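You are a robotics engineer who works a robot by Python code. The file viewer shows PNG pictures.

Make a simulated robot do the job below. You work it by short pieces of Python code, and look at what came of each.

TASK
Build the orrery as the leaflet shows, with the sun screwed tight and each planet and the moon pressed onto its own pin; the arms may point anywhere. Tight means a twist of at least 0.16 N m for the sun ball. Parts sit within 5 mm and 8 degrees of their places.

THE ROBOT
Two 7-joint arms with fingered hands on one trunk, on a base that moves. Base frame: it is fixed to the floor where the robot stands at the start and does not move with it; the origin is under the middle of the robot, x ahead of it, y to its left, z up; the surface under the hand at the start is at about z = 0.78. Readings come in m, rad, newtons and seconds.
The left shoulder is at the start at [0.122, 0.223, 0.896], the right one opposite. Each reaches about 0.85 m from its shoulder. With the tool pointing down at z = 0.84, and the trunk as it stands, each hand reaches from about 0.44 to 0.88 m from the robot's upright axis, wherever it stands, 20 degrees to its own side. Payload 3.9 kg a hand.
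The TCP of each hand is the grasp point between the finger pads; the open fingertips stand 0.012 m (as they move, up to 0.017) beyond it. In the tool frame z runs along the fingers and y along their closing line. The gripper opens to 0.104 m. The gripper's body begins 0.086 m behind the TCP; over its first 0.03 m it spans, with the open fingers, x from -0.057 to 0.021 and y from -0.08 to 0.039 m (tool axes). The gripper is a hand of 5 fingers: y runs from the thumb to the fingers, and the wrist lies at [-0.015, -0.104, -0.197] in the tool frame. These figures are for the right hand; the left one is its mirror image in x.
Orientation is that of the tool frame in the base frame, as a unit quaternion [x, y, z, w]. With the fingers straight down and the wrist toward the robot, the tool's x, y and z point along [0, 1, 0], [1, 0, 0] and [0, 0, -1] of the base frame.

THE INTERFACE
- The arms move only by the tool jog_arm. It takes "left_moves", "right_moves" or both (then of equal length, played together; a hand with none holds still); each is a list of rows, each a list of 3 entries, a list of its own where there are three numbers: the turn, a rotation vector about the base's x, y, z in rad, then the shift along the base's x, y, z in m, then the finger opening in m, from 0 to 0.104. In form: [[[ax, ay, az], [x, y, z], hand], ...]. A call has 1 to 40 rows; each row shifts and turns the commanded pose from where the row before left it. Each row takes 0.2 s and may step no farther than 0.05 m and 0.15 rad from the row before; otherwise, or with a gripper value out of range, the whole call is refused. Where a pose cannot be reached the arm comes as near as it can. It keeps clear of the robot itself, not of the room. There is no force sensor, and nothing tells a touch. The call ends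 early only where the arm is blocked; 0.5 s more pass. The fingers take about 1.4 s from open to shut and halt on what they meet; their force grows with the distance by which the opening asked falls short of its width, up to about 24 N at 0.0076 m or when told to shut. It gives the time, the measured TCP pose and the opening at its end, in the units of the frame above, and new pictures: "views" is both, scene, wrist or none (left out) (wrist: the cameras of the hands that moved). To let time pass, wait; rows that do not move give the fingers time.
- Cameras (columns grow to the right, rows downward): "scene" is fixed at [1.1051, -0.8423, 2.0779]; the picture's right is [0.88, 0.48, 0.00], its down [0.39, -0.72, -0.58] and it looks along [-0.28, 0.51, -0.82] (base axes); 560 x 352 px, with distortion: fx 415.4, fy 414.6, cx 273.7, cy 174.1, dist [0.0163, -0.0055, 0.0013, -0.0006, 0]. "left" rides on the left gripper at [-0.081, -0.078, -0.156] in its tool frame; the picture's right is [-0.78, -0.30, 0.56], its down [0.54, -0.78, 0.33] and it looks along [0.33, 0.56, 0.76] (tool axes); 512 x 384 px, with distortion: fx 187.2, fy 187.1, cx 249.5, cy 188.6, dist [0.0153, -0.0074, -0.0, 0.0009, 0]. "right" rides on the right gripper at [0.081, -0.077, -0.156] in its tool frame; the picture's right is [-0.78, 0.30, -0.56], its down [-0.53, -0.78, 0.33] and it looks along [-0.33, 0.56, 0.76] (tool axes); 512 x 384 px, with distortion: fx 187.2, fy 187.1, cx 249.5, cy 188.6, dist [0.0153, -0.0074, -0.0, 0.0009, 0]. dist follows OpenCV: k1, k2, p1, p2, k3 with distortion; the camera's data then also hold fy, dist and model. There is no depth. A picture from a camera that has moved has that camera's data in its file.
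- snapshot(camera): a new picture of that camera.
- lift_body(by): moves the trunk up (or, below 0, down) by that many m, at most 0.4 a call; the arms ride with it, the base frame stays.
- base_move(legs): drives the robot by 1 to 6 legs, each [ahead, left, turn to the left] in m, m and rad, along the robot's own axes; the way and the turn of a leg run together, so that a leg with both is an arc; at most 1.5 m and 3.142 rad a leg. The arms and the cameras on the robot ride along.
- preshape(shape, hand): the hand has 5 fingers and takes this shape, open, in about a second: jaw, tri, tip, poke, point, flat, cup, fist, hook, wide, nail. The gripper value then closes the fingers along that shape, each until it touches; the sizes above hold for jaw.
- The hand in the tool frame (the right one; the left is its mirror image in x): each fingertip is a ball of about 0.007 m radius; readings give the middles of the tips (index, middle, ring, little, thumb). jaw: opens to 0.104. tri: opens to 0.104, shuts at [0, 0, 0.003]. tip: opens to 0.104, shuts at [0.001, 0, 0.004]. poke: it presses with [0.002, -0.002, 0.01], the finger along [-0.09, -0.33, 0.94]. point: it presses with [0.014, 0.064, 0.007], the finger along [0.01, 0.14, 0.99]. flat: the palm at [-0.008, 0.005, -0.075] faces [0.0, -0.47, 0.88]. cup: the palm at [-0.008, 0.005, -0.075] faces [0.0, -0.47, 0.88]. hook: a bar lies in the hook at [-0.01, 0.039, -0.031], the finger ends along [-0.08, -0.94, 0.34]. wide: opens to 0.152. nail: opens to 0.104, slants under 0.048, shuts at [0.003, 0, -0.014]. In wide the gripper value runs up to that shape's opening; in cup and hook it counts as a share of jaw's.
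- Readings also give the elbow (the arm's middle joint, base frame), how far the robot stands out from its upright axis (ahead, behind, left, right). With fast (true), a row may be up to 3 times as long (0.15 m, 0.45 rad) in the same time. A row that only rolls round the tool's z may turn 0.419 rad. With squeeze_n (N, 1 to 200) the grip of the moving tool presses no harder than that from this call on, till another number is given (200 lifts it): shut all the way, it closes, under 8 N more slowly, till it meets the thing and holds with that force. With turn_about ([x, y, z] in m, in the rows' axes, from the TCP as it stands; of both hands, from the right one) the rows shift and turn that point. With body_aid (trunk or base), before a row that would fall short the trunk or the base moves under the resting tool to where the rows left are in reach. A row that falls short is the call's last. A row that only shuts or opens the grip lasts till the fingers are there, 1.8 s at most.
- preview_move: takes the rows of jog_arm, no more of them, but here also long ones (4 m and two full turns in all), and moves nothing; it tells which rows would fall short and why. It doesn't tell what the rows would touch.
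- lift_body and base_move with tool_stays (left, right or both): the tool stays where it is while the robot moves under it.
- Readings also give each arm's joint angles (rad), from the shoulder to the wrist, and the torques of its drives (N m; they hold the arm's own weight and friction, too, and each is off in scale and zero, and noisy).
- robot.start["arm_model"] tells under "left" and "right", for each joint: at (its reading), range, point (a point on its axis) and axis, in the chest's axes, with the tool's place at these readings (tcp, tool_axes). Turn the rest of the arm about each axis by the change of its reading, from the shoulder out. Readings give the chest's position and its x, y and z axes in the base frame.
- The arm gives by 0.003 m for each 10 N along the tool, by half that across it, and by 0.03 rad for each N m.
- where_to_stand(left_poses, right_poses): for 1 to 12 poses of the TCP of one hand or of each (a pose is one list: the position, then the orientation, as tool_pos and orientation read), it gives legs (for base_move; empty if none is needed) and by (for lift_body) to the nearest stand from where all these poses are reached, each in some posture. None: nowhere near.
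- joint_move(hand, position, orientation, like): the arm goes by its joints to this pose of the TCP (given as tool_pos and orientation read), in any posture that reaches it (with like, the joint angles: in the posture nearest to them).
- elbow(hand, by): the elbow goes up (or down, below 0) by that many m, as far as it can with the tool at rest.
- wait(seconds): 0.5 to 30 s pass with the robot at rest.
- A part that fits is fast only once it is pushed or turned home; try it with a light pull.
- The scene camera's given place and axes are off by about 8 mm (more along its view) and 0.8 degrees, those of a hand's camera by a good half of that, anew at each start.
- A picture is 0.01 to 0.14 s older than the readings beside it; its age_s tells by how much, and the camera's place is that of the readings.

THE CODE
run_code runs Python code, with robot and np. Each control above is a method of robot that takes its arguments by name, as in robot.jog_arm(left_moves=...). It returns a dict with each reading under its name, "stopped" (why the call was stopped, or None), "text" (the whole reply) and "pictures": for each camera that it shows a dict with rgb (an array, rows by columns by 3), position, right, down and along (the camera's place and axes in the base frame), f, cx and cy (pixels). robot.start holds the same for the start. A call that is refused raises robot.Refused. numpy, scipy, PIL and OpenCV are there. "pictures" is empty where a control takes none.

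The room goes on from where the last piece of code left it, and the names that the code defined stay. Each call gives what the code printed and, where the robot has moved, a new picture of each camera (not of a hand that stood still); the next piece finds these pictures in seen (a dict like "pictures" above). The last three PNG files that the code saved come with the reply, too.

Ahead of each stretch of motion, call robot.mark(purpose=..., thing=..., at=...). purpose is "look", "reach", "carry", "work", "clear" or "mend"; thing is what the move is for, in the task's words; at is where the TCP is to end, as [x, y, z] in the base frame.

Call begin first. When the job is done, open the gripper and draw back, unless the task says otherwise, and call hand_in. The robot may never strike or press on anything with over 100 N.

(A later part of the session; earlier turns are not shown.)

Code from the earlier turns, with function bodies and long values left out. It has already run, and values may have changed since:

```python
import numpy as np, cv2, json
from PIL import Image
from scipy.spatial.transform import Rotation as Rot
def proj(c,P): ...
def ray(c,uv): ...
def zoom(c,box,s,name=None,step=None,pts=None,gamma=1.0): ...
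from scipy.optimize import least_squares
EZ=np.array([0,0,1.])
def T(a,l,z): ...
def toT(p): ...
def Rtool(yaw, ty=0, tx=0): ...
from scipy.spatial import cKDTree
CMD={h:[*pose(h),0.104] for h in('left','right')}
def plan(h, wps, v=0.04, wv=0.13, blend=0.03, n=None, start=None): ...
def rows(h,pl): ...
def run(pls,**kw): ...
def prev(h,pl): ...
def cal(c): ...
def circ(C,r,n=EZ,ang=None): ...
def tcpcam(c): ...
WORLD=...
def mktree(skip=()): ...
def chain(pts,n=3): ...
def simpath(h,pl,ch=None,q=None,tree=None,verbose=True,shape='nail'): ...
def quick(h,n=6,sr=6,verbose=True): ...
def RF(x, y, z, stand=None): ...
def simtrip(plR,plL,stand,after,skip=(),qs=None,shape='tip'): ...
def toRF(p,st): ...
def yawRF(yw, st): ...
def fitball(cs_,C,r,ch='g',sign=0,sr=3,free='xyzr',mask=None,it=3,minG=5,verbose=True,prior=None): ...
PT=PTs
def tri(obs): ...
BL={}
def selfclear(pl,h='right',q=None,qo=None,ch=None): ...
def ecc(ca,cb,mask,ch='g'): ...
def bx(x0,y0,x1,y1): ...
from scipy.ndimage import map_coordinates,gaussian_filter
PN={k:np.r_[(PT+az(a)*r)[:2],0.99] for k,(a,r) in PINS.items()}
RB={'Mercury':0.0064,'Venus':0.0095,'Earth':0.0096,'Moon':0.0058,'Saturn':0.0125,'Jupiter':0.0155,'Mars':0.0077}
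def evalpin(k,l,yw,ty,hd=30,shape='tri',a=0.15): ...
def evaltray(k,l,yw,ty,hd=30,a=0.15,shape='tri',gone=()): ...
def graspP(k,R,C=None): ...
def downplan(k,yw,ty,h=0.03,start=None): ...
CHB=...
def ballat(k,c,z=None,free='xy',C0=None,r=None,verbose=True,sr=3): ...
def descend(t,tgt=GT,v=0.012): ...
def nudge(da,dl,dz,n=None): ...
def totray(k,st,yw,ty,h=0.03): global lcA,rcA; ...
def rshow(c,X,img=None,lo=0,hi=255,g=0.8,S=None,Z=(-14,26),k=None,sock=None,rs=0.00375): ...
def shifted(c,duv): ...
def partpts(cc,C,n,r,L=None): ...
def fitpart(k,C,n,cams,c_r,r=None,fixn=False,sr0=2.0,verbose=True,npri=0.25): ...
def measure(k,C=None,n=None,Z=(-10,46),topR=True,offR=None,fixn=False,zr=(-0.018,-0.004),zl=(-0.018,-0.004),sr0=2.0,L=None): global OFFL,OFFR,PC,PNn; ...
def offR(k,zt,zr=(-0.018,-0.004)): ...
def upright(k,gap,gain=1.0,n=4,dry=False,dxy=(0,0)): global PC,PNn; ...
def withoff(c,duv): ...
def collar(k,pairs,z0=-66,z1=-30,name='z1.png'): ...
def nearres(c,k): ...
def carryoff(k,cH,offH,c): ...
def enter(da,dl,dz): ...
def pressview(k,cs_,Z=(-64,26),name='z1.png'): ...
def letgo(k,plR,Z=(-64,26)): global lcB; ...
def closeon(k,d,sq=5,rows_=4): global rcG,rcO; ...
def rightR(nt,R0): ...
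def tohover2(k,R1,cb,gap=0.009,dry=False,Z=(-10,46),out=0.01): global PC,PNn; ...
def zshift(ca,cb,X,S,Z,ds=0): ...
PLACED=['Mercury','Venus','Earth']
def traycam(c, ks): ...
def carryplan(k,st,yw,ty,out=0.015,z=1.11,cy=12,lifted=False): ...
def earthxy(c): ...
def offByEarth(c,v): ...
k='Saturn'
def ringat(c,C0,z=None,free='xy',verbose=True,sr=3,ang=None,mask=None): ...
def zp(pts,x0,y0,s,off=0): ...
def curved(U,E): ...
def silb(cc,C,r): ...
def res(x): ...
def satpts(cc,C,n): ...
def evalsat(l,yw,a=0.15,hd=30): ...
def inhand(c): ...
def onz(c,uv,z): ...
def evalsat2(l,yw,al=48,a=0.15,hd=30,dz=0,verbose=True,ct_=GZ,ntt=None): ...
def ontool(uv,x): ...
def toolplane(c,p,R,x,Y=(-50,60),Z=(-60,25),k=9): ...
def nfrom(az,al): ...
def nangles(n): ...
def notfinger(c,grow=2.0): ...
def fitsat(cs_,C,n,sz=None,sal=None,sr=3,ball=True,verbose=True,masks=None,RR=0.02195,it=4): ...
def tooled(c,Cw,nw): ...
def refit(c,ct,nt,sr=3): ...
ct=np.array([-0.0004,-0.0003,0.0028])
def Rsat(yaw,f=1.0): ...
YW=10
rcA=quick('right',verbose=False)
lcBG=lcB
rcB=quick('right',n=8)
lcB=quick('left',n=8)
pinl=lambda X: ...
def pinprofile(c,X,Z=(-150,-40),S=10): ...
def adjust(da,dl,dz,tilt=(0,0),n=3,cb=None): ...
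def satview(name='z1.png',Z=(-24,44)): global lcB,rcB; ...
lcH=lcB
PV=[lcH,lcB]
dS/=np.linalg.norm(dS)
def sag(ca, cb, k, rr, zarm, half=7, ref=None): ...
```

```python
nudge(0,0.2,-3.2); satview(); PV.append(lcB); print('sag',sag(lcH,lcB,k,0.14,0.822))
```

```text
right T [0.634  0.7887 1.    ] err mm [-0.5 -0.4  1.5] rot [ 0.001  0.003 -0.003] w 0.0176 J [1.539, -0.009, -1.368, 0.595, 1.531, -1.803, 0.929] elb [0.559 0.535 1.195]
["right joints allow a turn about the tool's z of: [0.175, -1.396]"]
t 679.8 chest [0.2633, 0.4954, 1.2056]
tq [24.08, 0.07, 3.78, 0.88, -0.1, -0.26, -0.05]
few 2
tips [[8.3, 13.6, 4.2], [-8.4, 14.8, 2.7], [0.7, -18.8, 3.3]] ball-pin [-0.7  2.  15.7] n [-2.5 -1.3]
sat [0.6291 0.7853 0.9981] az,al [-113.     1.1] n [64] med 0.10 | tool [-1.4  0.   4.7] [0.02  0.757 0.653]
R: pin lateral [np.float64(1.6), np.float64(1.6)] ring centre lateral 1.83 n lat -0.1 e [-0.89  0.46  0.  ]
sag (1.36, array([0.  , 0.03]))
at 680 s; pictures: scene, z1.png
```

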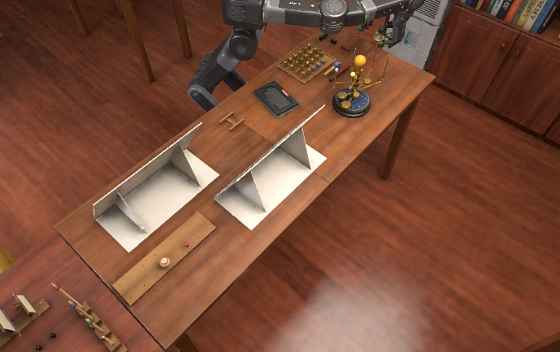

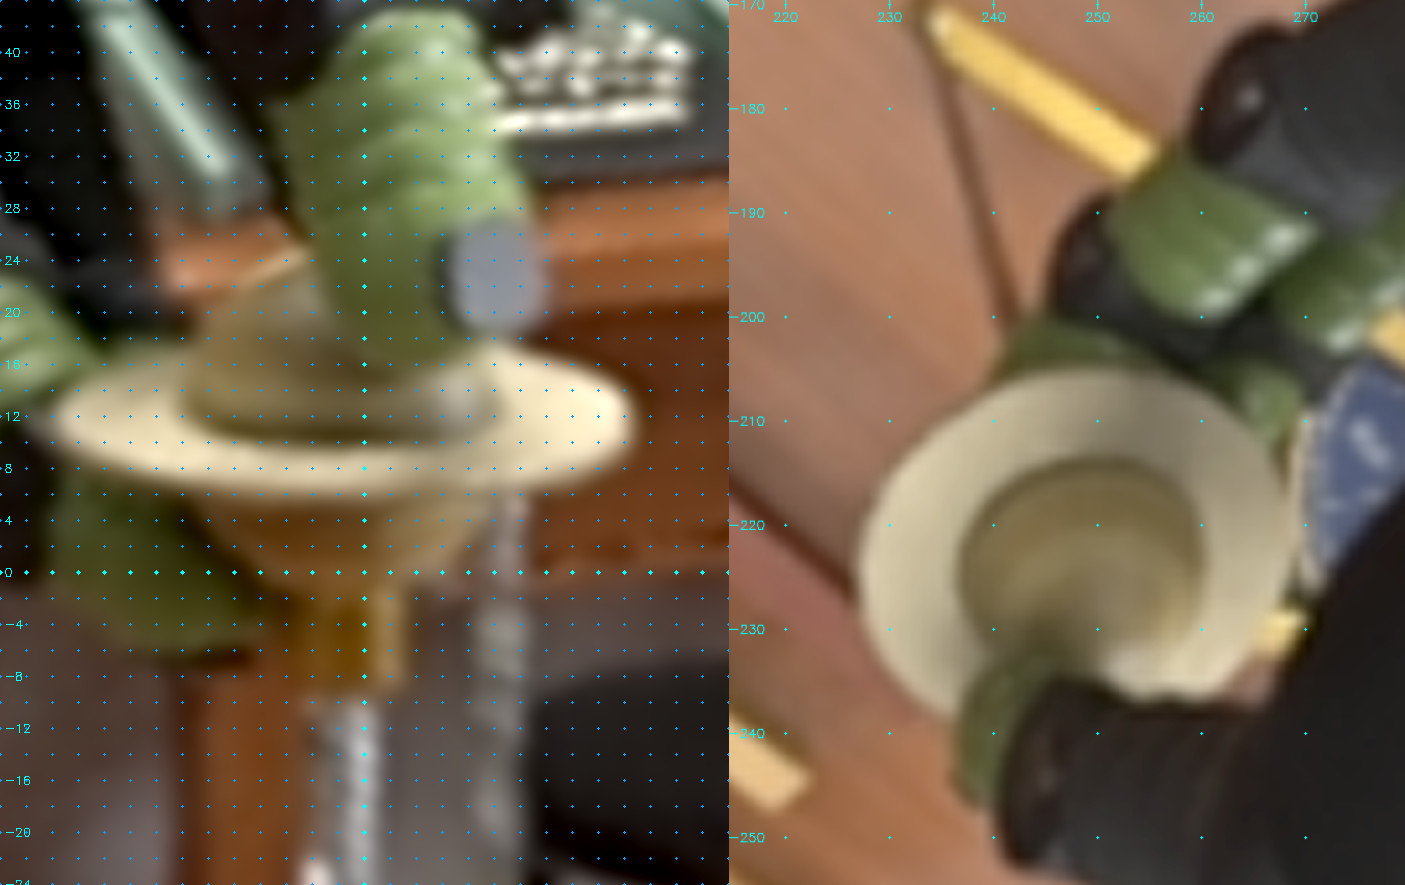

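```python
nudge(-0.2,0.5,-3.2); satview(); PV.append(lcB); print('sag',sag(lcH,lcB,k,0.14,0.822))
```

```text
right T [0.6342 0.7878 0.9977] err mm [-0.1 -1.8  2.4] rot [ 0.001  0.003 -0.004] w 0.0175 J [1.534, -0.009, -1.368, 0.595, 1.529, -1.799, 0.927] elb [0.559 0.537 1.191]
["right joints allow a turn about the tool's z of: [0.175, -1.396]"]
t 680.9 chest [0.2625, 0.4945, 1.2061]
tq [22.94, 2.03, 3.08, 1.12, -0.25, -0.38, -0.07]
few 1
tips [[8.3, 13.6, 4.2], [-8.4, 14.8, 2.7], [0.7, -18.8, 3.3]] ball-pin [-1.   2.  12.5] n [-2.5 -1.3]
sat [0.6288 0.7867 0.9963] az,al [-85.6   0.8] n [61] med 0.10 | tool [-0.1 -1.   3.5] [0.02  0.763 0.647]
R: pin lateral [np.float64(1.7), np.float64(1.9)] ring centre lateral 2.80 n lat -0.4 e [-0.89  0.46  0.  ]
sag (4.67, array([-0.  ,  0.07]))
at 681 s; pictures: scene, right, z1.png
```

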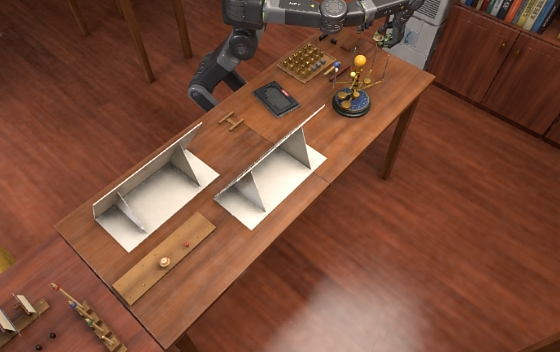

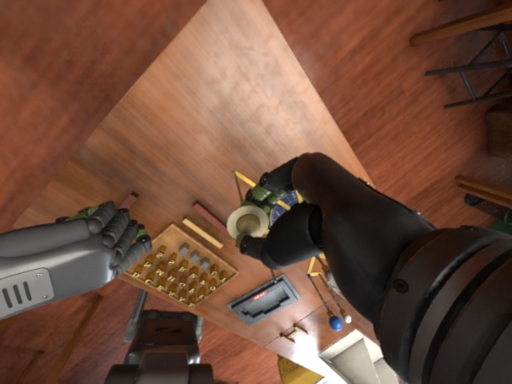

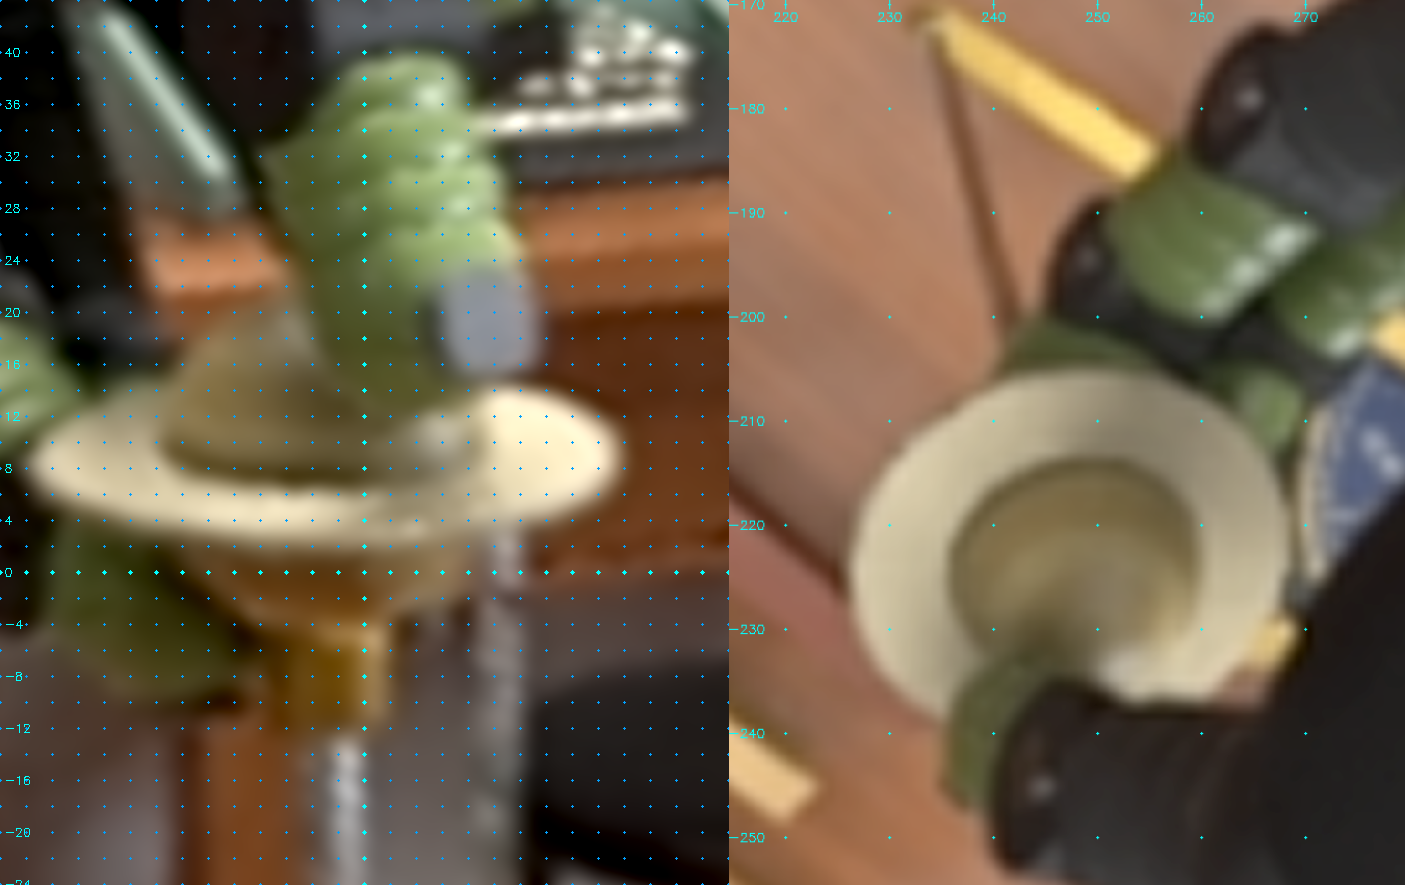

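```python
nudge(0.3,-0.8,10.0,5); satview(); PV.append(lcB); print('sag',sag(lcH,lcB,k,0.14,0.822))
```

```text
right T [0.6361 0.7852 1.0053] err mm [ 1.5 -3.6  0. ] rot [-0.002 -0.002 -0.004] w 0.0175 J [1.545, -0.003, -1.361, 0.602, 1.527, -1.813, 0.932] elb [0.558 0.533 1.195]
["right joints allow a turn about the tool's z of: [0.175, -1.396]"]
t 682.2 chest [0.2637, 0.494, 1.205]
tq [28.41, -1.01, 5.99, 2.2, 0.53, 0.07, 0.11]
few 2
tips [[9.1, 15.6, 4.9], [-8.2, 16.6, 4.0], [-0.5, -18.4, 3.3]] ball-pin [ 0.7 -0.8 20. ] n [-2.4 -1.4]
sat [0.6317 0.7828 1.0034] az,al [99.2  0.5] n [63] med 0.10 | tool [-1.3  0.   3.2] [0.045 0.762 0.646]
R: pin lateral [np.float64(-0.2), np.float64(-0.5)] ring centre lateral -1.54 n lat 0.3 e [-0.88  0.48  0.  ]
sag (-2.18, array([0.03, 0.37]))
at 682 s; pictures: scene, right, z1.png
```

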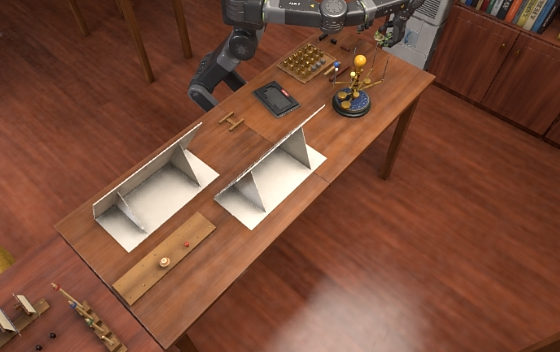

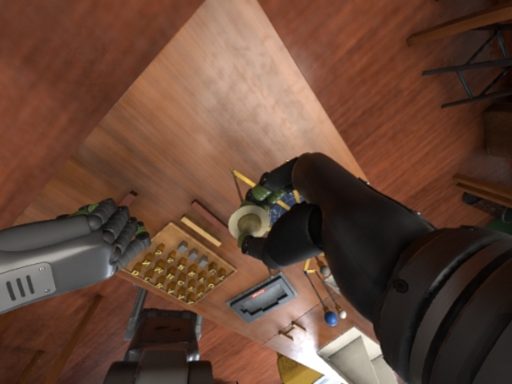

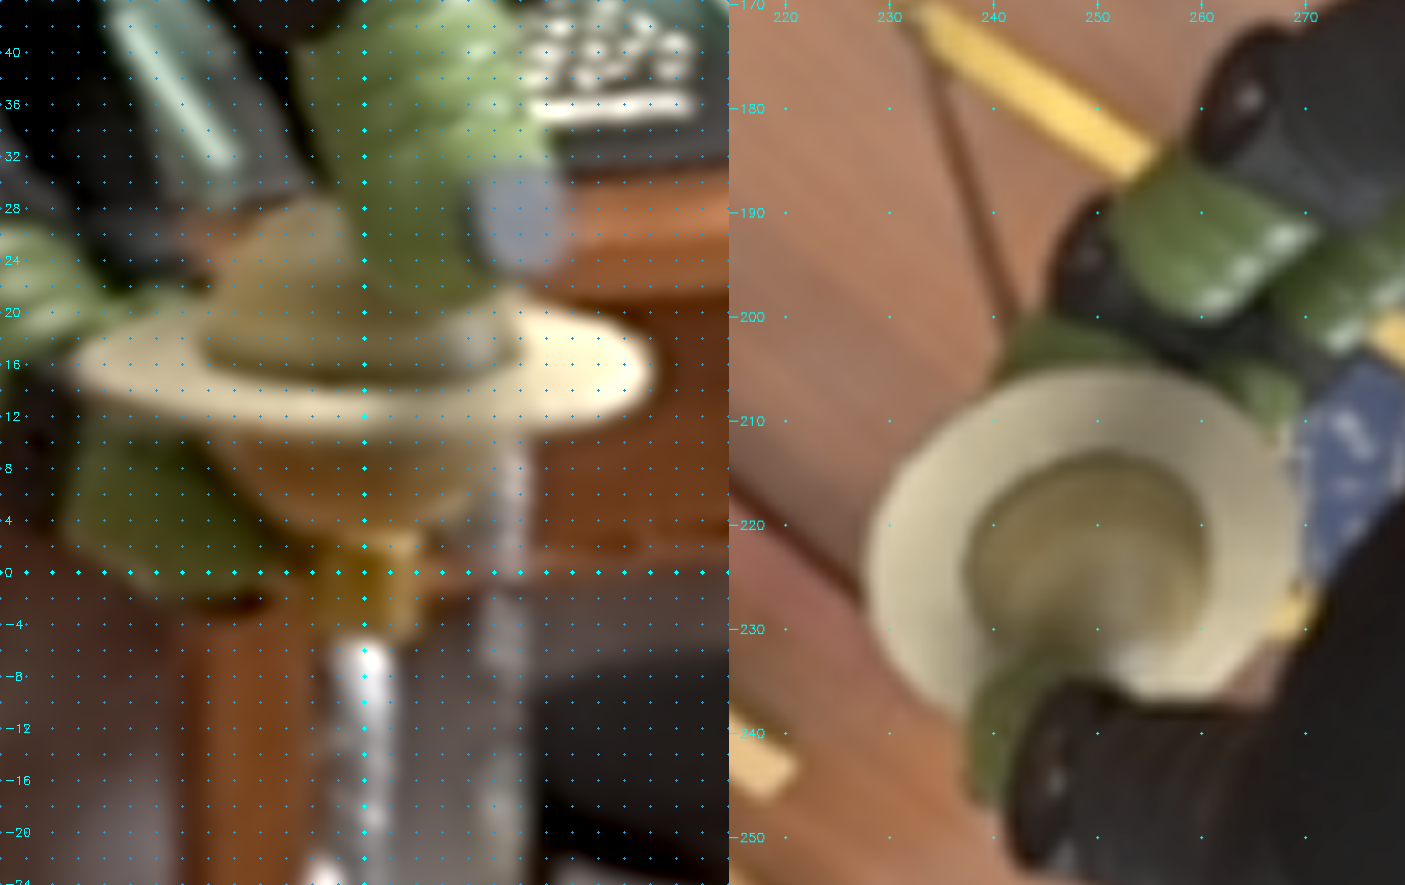

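```python
PLACED.append('Saturn'); CS=PN['Saturn']+[0,0,0.0125]
sp=np.random.default_rng(1).normal(size=(400,3)); sp/=np.linalg.norm(sp,axis=1)[:,None]
WORLD['bSaturn']=np.vstack([CS+sp*0.0125,circ(CS+[0,0,0.001],0.022)[0],circ(CS-[0,0,0.001],0.022)[0],circ(CS,0.017)[0],circ(CS-[0,0,0.0197],0.00425)[0][::4]]); OT=mktree()
for yw_ in (0,12,25,35): evaltray('Jupiter',-0.222,yw_,0)
for l in (0.48,0.52):
    for yw_,ty_ in ((45,0),(60,0),(75,0),(90,0),(75,-12),(90,-12)): evalpin('Jupiter',l,yw_,ty_)
def fingers(p,R,w):
    s=w/2+0.007; out=[]
    for x in (0.0087,-0.0087): out.append(chain([(x,s+0.016,-0.034),(x,s+0.009,-0.011),(x,s,0.004)]))
    out.append(chain([(0,-s-0.025,-0.05),(0,-s-0.012,-0.019),(0,-s,0.003)]))
    return p+np.vstack(out)@R.T
st=(0.15,-0.222,30); yw=20; ty=0
p,R,w=CMD['right']; pc,Rc=tcpcam(rcB); bias=(p+R@ct)-(CS+[0,0,0.0035]); print('bias',np.round(1000*toT(bias),1))
p0=p-[0,0,0.0025]; c0=p0+R@ct; rv=Rot.from_matrix(Rtool(YW)@R.T).as_rotvec()
pre=[(p0,R,0.0),(p0,R,0.056)]
for f_,b in ((0.04,0.003),(0.15,0.010),(0.3,0.022),(0.45,0.038)):
    Rn=Rot.from_rotvec(rv*f_).as_matrix()@R; pre.append((c0-Rn@ct-Rn[:,2]*b,Rn,0.056))
R1=Rtool(yw,ty); g=graspP('Jupiter',R1); tg=RF(*toRF(np.r_[(g+T(0.025,0,0))[:2],1.11],st))
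p1=pre[-1][0]+T(0.008,0,0.04); mid=p1+(tg-p1)*0.15; mid[2]=1.10
plR=pre+plan('right',[(p1,Rot.from_rotvec(rv*0.68).as_matrix()@R,None),(mid,Rtool(YW+3),None),(tg,Rtool(yawRF(yw+15,st),ty),0.042)],start=pre[-1])
tS=cKDTree(WORLD['bSaturn'])
for pp,RR,w_ in plR[1:12]: print(np.round(toT(pp),3),'ring clear %.1f'%(1000*(tS.query(fingers(pp-bias,RR,w_))[0].min()-0.0075)))
print(toT(tg)); prev('right',plR); selfclear(plR); simpath('right',plR[1:],tree=mktree(('bSaturn','pinSaturn')),shape='tri')
_=simtrip(plR[7:],None,st,{'right':downplan('Jupiter',yw,ty,0.0)},skip=('jupiter',),shape='tri')
```

```text
Jupiter l -0.222 yaw 0 ty 0 ik 0.0000 lim 0.34 j4 {'fore': 13, 'wrist': 21, 'tips': 24, 'roll': 58} Lclear 112 [ 1.1   1.44 -1.78  2.17  0.33 -1.06  1.77]
Jupiter l -0.222 yaw 12 ty 0 ik 0.0000 lim 0.36 j4 {'fore': 18, 'wrist': 26, 'tips': 25} Lclear 112 [ 1.11  1.5  -1.8   2.15  0.31 -0.86  1.59]
Jupiter l -0.222 yaw 25 ty 0 ik 0.0000 lim 0.40 j4 {'fore': 32, 'wrist': 36, 'tips': 27, 'cam': 59} Lclear 112 [ 1.13  1.54 -1.82  2.11  0.36 -0.65  1.34]
Jupiter l -0.222 yaw 35 ty 0 ik 0.0000 lim 0.45 j4 {'fore': 46, 'wrist': 47, 'tips': 31, 'cam': 51} Lclear 112 [ 1.13  1.57 -1.81  2.06  0.49 -0.49  1.08]
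Jupiter l 0.48 yaw 45 ty 0 ik 0.0000 lim 0.81 {} self 164 | L az 166 el 13 d 0.39 uv [115. 141.] stereo 47 vis L 17.0 R 9.1 Lclear 95
Jupiter l 0.48 yaw 60 ty 0 ik 0.0000 lim 0.83 {} self 181 | L az 166 el 13 d 0.39 uv [115. 141.] stereo 50 vis L 17.0 R 9.1 Lclear 95
Jupiter l 0.48 yaw 75 ty 0 ik 0.0000 lim 0.82 {} self 192 | L az 166 el 13 d 0.39 uv [115. 141.] stereo 56 vis L 17.0 R 9.1 Lclear 95
Jupiter l 0.48 yaw 90 ty 0 ik 0.0000 lim 0.77 {'tips': 48} self 186 | L az 166 el 13 d 0.39 uv [115. 141.] stereo 62 vis L 17.0 R 9.1 Lclear 95
Jupiter l 0.48 yaw 75 ty -12 ik 0.0000 lim 0.83 {} self 169 | L az 166 el 13 d 0.39 uv [115. 141.] stereo 46 vis L 17.0 R 11.8 Lclear 95
Jupiter l 0.48 yaw 90 ty -12 ik 0.0000 lim 0.83 {'tips': 46} self 178 | L az 166 el 13 d 0.39 uv [115. 141.] stereo 54 vis L 17.0 R 11.8 Lclear 95
Jupiter l 0.52 yaw 45 ty 0 ik 0.0000 lim 0.84 {} self 184 | L az 160 el 12 d 0.40 uv [124. 120.] stereo 48 vis L 8.4 R 9.1 Lclear 113
Jupiter l 0.52 yaw 60 ty 0 ik 0.0000 lim 0.91 {} self 204 | L az 160 el 12 d 0.40 uv [124. 120.] stereo 52 vis L 8.4 R 9.1 Lclear 113
Jupiter l 0.52 yaw 75 ty 0 ik 0.0000 lim 0.91 {} self 207 | L az 160 el 12 d 0.40 uv [124. 120.] stereo 58 vis L 8.4 R 9.1 Lclear 113
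Jupiter l 0.52 yaw 90 ty 0 ik 0.0000 lim 0.83 {'tips': 48} self 200 | L az 160 el 12 d 0.40 uv [124. 120.] stereo 66 vis L 8.4 R 9.1 Lclear 113
Jupiter l 0.52 yaw 75 ty -12 ik 0.0000 lim 0.94 {} self 194 | L az 160 el 12 d 0.40 uv [124. 120.] stereo 49 vis L 8.4 R 11.8 Lclear 113
Jupiter l 0.52 yaw 90 ty -12 ik 0.0000 lim 0.95 {'tips': 46} self 191 | L az 160 el 12 d 0.40 uv [124. 120.] stereo 58 vis L 8.4 R 11.8 Lclear 113
bias [1.6 3.4 3.9]
[0.635 0.789 1.003] ring clear 13.0
[0.637 0.789 1.005] ring clear 15.1
[0.641 0.79  1.01 ] ring clear 11.2
[0.646 0.791 1.021] ring clear 12.2
[0.651 0.792 1.037] ring clear 24.1
[0.653 0.792 1.048] ring clear 34.4
[0.657 0.79  1.068] ring clear 55.2
[0.66  0.773 1.084] ring clear 70.5
[0.661 0.745 1.094] ring clear 86.2
[0.662 0.712 1.1  ] ring clear 105.9
[0.664 0.675 1.101] ring clear 125.2
[0.6775 0.3609 1.11  ]
every row is in reach
self (0.109, 'tips', 'body', array([0.63, 0.79, 1.  ]))
sim right 20 err 0.0001 lim 0.20(j6) tips:51 curl:30 body:51 [ 1.74  1.67 -1.35  2.12  1.52 -1.29  0.39] [0.42  0.067 1.208]
sim right 14 err 0.0000 lim 0.33(j4) tips:60 [ 1.75  1.67 -1.35  2.12  1.52 -1.29  0.39] [0.42  0.067 1.207]
drive right tips:76 curl:96 tcp [ 0.675 -0.393  1.11 ]
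drive left tips:85 curl:54 body:59 tcp [0.459 0.117 0.911]
sim right 9 err 0.0001 lim 0.28(j4) fore:26 wrist:30 tips:29 curl:64 thenar:74 roll:63 cam:51 [ 1.27  1.53 -1.97  2.13  0.33 -0.73  1.46] [ 0.464 -0.673  1.188]
at 682 s; pictures: scene
```

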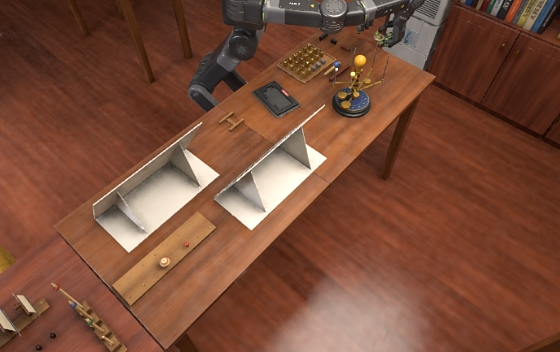

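```python
yw=30; R1=Rtool(yw,ty); g=graspP('Jupiter',R1); tg=RF(*toRF(np.r_[(g+T(0.025,0,0))[:2],1.11],st))
plR=pre+plan('right',[(p1,Rot.from_rotvec(rv*0.68).as_matrix()@R,None),(mid,Rtool(YW+3),None),(tg,Rtool(yawRF(yw+8,st),ty),0.042)],start=pre[-1])
rp=robot.preview_move(right_moves=rows('right',plR)); assert 'every row is in reach' in rp['text']
_=simtrip(plR[7:],None,st,{'right':downplan('Jupiter',yw,ty,0.0)},skip=('jupiter',),shape='tri')
robot.mark(purpose='clear',thing='Saturn',at=[float(x) for x in tg])
r=run({'right':plR}); assert not r['stopped']
lcB=quick('left',n=8,verbose=False); print('sag',sag(lcH,lcB,'Saturn',0.14,0.822))
Image.fromarray(np.hstack([rshow(c,PN['Saturn'],None,10,220,S=28,Z=(-24,34),k=11) for c in (lcBG,lcB)])).save('z1.png')
```

```text
sim right 14 err 0.0000 lim 0.34(j4) tips:60 [ 1.74  1.67 -1.35  2.1   1.55 -1.28  0.32] [0.419 0.067 1.207]
drive right tips:76 curl:96 tcp [ 0.675 -0.393  1.11 ]
drive left tips:85 curl:54 body:59 tcp [0.459 0.117 0.911]
sim right 9 err 0.0001 lim 0.32(j4) fore:39 wrist:40 tips:31 curl:64 thenar:75 roll:71 cam:43 [ 1.3   1.56 -1.99  2.09  0.41 -0.57  1.22] [ 0.457 -0.678  1.191]
right T [0.6771 0.3577 1.1109] err mm [-0.4 -3.2  0.9] rot [-0.001 -0.004 -0.004] w 0.0419 J [1.747, 1.679, -1.342, 2.114, 1.553, -1.288, 0.325] elb [0.418 0.066 1.205]
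["right joints allow a turn about the tool's z of: [1.222, -3.142]"]
t 688.7 chest [0.2619, 0.4924, 1.204]
sag (-0.08, array([-0.  ,  0.66]))
at 689 s; pictures: scene, right, z1.png
```

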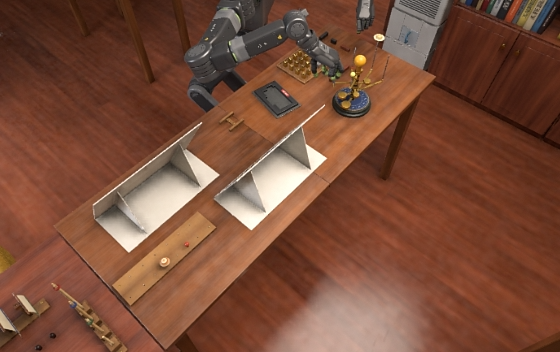

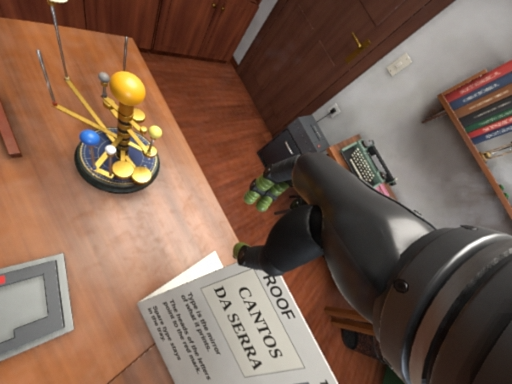

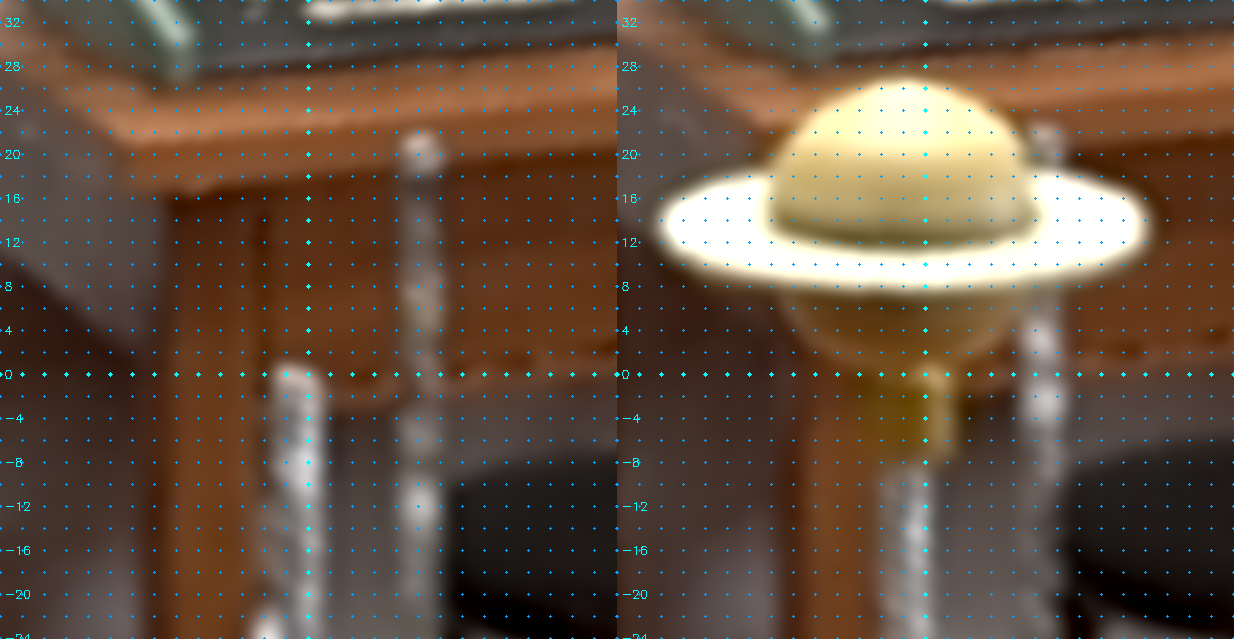

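```python
k='Jupiter'; RB[k]=0.0157; totray(k,st,yw,ty)
X,t=ballat(k,rcA); print(np.round(1000*rcA['tips'][[0,1,4]],1).tolist())
X2,t2=ballat(k,rcA,free='xy',r=0.0157)
uv=np.round(proj(cal(rcA),X)); zoom(rcA,(uv[0]-40,uv[1]-40,uv[0]+40,uv[1]+40),10,'z2.png',10,pts=proj(cal(rcA),silb(cal(rcA),X,0.0157)[::20]));
```

```text
leg [-0.382 -0.671  0.035] now [ 0.1293 -0.2095  0.    ] hd 29.3 None
left [0.4457 0.1215 0.9113] err [ 4.7 -3.5  1.3] [-0.002 -0.    -0.002] 0.03
right [ 0.651  -0.3937  1.1115] err [-1.  -6.4  1.5] [ 0.006 -0.002 -0.006] 0.0419
t 692.7 chest [0.0556, -0.2451, 1.2034]
loc 110 med 0.05 [-1.9 -1.1  0.  -1.5  1.  -0.3]
sim right 9 err 0.0000 lim 0.37(j4) fore:38 wrist:36 tips:49 roll:65 cam:39 [ 1.33  1.58 -1.88  2.07  0.68 -0.59  0.97] [ 0.424 -0.681  1.192]
right T [ 0.6533 -0.3919  0.8472] err mm [3.3 1.1 0.9] rot [0. 0. 0.] w 0.0419 J [1.243, 1.588, -1.789, 2.072, 0.686, -0.586, 0.958] elb [ 0.428 -0.678  1.194]
["right joints allow a turn about the tool's z of: [2.269, -0.175]"]
t 695.1 chest [0.0582, -0.241, 1.2041]
few 0
ball [ 0.6506 -0.394   0.8128] r 0.0148 n [72] med 0.53
in tool [-1.6 -1.3 34.8] world-tcp [ -0.4  -2.  -34.8]
[[8.0, 27.3, 4.0], [-9.2, 27.5, 4.3], [0.4, -29.0, 3.4]]
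ball [ 0.6506 -0.394   0.8128] r 0.0148 n [72] med 0.53
in tool [-1.6 -1.3 34.8] world-tcp [ -0.4  -2.  -34.8]
at 695 s; pictures: scene, right, left, z1.png, z2.png
```

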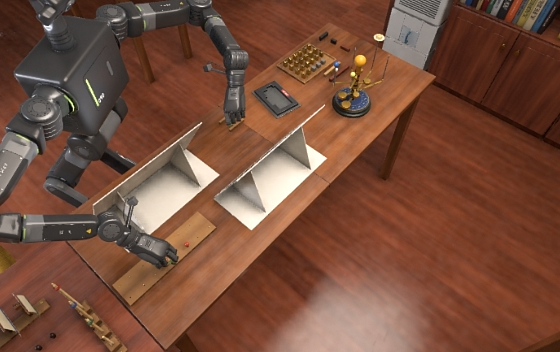

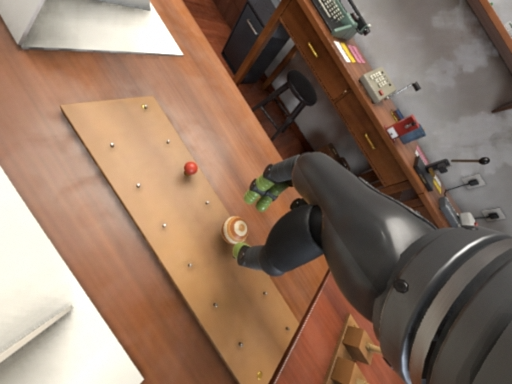

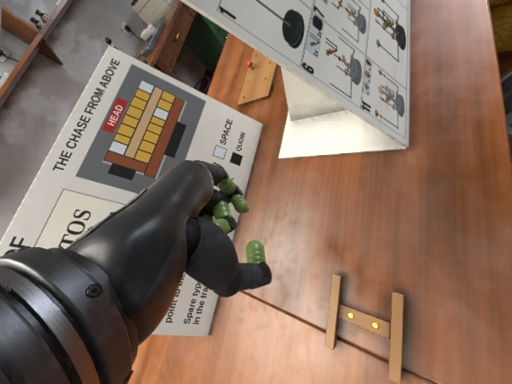

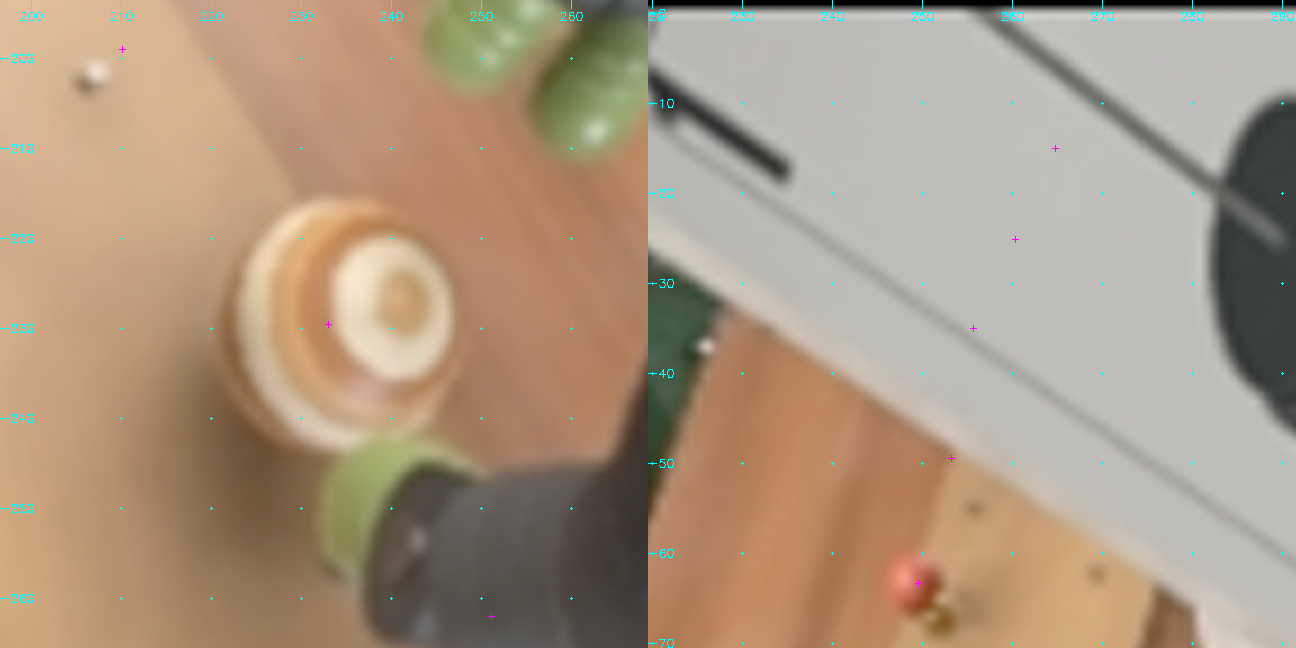

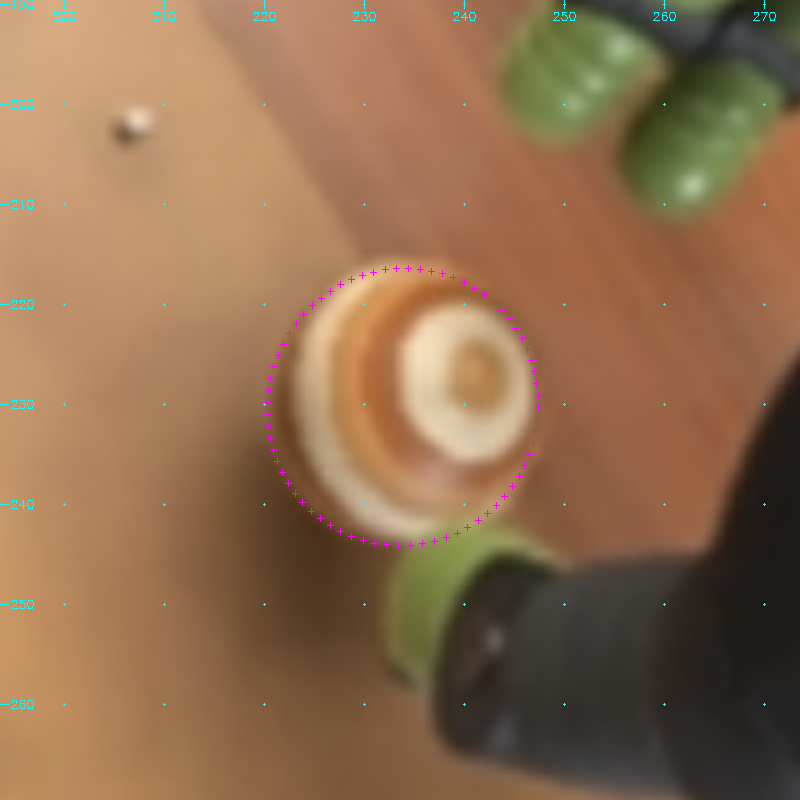

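```python
def ballpts(c,E,C0,r0,free='xyr'):
    cc=cal(c); idx=[i for i,q in enumerate('xyzr') if q in free]; x=np.r_[C0,r0]
    def f(y):
        z=x.copy(); z[idx]=y; D=ray(cc,E); w=z[:3]-cc['position']; return 1000*(np.linalg.norm(w-(D@w)[:,None]*D,axis=1)-z[3])
    o=least_squares(f,x[idx],x_scale=0.001); x[idx]=o.x; p,R=tcpcam(c); t=(x[:3]-p)@R
    print('ball',toT(x[:3]),'r %.4f'%x[3],'res',np.round(o.fun,1),'tool',np.round(1000*t,1)); return x[:3],t
E=zp([(405,256),(325,290),(273,400),(305,505),(350,535),(546,390),(490,290),(525,335),(505,500),(535,460)],uv[0]-40,uv[1]-40,10)
X,t=ballpts(rcA,E,BL['jupiter'][0],0.0157); Xm,_=fitball([rcA],BL['mars'][0],0.0077,ch=CHB['Mars'],free='xy',sr=4)
GJ=np.array([0.0002,0.0011,0.0040]); rcH=rcA
r=descend(t,GJ); assert not r['stopped']
rcA=quick('right',n=8,verbose=False); print(np.round(1000*rcA['tips'][[0,1,4]],1).tolist())
Xm,_=fitball([rcA],BL['mars'][0],0.0077,ch=CHB['Mars'],free='xy',sr=4)
zoom(rcA,(215,185,285,260),12,'z2.png',10,pts=proj(cal(rcA),silb(cal(rcA),X,0.0157)[::40]));
```

```text
ball [ 0.6514 -0.394   0.8128] r 0.0161 res [ 0.6  0.  -0.6  0.3  0.1  0.1 -0.2 -0.5 -0.1  0.2] tool [-1.9 -0.7 34.8]
ball [ 0.6517 -0.3042  0.8043] r 0.0077 n [72] med 0.11
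right T [ 0.6528 -0.3961  0.8164] err mm [ 3.3 -0.3  0.9] rot [0. 0. 0.] w 0.0419 J [1.18, 1.541, -1.826, 2.007, 0.545, -0.518, 1.084] elb [ 0.433 -0.667  1.187]
["right joints allow a turn about the tool's z of: [2.443, -0.175]"]
t 697.4 chest [0.0583, -0.2411, 1.2041]
few 0
[[8.0, 27.3, 4.0], [-9.2, 27.5, 4.3], [0.4, -29.0, 3.4]]
ball [ 0.6513 -0.3062  0.8043] r 0.0077 n [72] med 0.10
at 697 s; pictures: scene, right, z2.png
```

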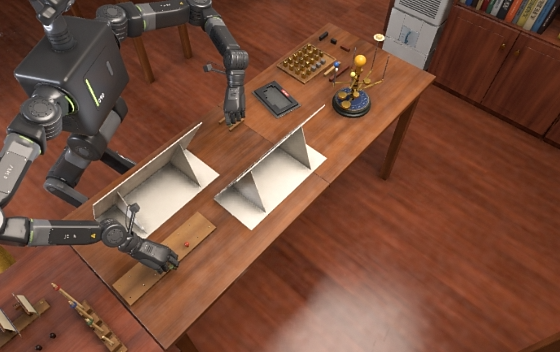

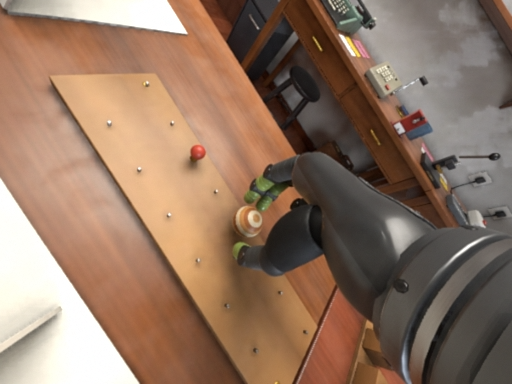

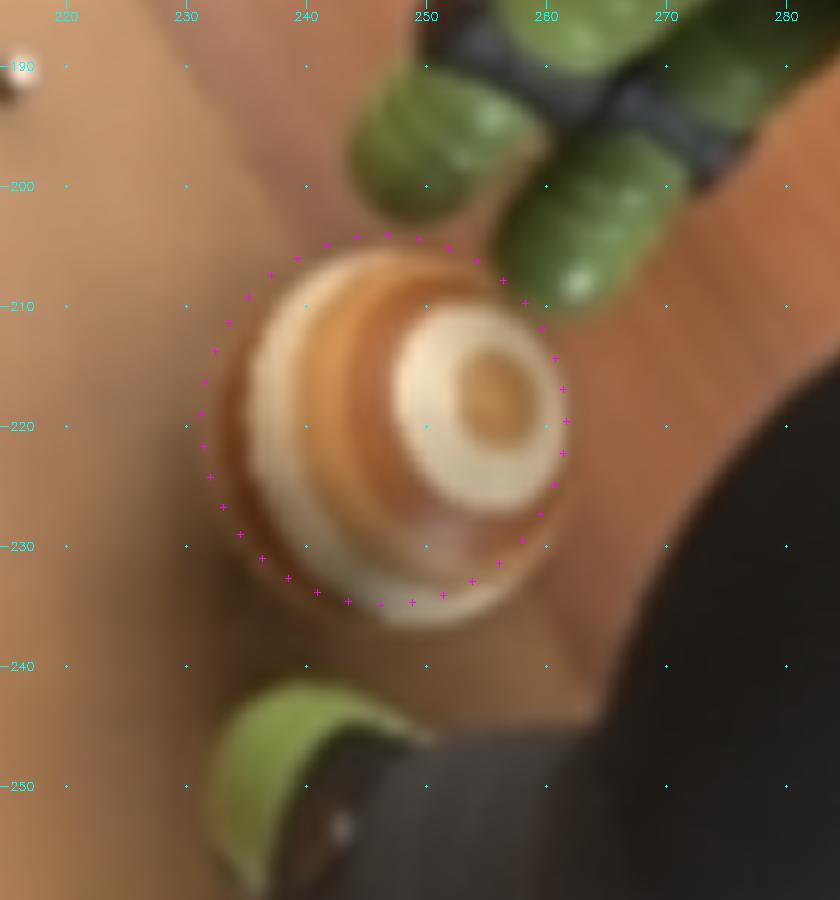

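```python
E=zp([(385,249),(310,272),(250,335),(218,420),(240,525),(295,592),(410,629),(500,595),(560,515),(575,430),(540,320),(470,268)],215,185,12)
X,t=ballpts(rcA,E,BL['jupiter'][0],0.0157)
for rr in (0.0155,0.016): ballpts(rcA,E,X,rr,free='xyz')
# tool height from pegs seen in both pictures
for uvH,uvA in (((207.6,201.4),(216.4,190.2)),):
    print(tri([(rcH,np.array(uvH)),(rcA,np.array(uvA))]))
Xm1,rm=fitball([rcA],BL['mars'][0],0.0077,ch=CHB['Mars'],free='xyr',sr=4)
pH,RH=tcpcam(rcH); pA,RA=tcpcam(rcA); print(toT(pH),toT(pA))
```

```text
ball [ 0.6516 -0.396   0.8128] r 0.0157 res [ 0.4  0.3 -0.3 -0.2 -0.3  0.   0.5  0.2 -0.3 -0.4  0.1 -0. ] tool [1.3 1.7 2.8]
ball [ 0.6498 -0.3955  0.8154] r 0.0155 res [ 0.4  0.3 -0.3 -0.2 -0.3  0.   0.5  0.2 -0.3 -0.4  0.1 -0. ] tool [2.7 0.4 0.2]
ball [ 0.6533 -0.3965  0.8103] r 0.0160 res [ 0.4  0.3 -0.3 -0.2 -0.3  0.   0.5  0.2 -0.3 -0.5  0.1 -0. ] tool [0.1 3.  5.3]
(array([ 0.5598, -0.4932,  0.7806]), [array([0.5 , 0.38]), array([-0.55, -0.43])])
ball [ 0.6513 -0.3062  0.8043] r 0.0077 n [72] med 0.09
[ 0.651  -0.3921  0.8476] [ 0.6508 -0.398   0.8156]
at 697 s; pictures: none, as the robot has not moved
```

```python
p,R,w=CMD['right']; rcO=rcA; p1=p+R@np.array([0.0011,0.0008,-0.0009])
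r=run({'right':[(p1,R,w)]*2+[(p1,R,0.0)]*4},squeeze_n=5)
rcG=quick('right',n=8,verbose=False); print(np.round(1000*rcG['tips'][[0,1,4]],1).tolist())
p,R=tcpcam(rcG)
def bands(c,C,n,r=0.0157,lats=(41,66)):
    cc=cal(c); out=[silb(cc,C,r)[::40]]
    for la in lats: out.append(circ(C-n*r*np.sin(np.radians(la)),r*np.cos(np.radians(la)),n)[0][::4])
    return proj(cc,np.vstack(out))
Image.fromarray(np.hstack([zoom(rcO,(218,188,280,255),12,None,10,gamma=0.8,pts=bands(rcO,X,-EZ)),zoom(rcG,(218,188,280,255),12,None,10,gamma=0.8,pts=bands(rcG,p+R@np.array([0,0,0.0036]),-EZ))])).save('z1.png')
```

```text
right T [ 0.652  -0.3965  0.817 ] err mm [ 2.3 -2.   0.6] rot [0. 0. 0.] w 0.0244 J [1.182, 1.543, -1.824, 2.012, 0.545, -0.524, 1.084] elb [ 0.434 -0.67   1.187]
["right joints allow a turn about the tool's z of: [2.443, -0.175]"]
t 699.9 chest [0.0582, -0.2411, 1.2041]
few 0
[[9.9, 19.0, 4.0], [-9.3, 16.7, 3.2], [-0.8, -20.6, 3.2]]
at 700 s; pictures: scene, right, z1.png
```

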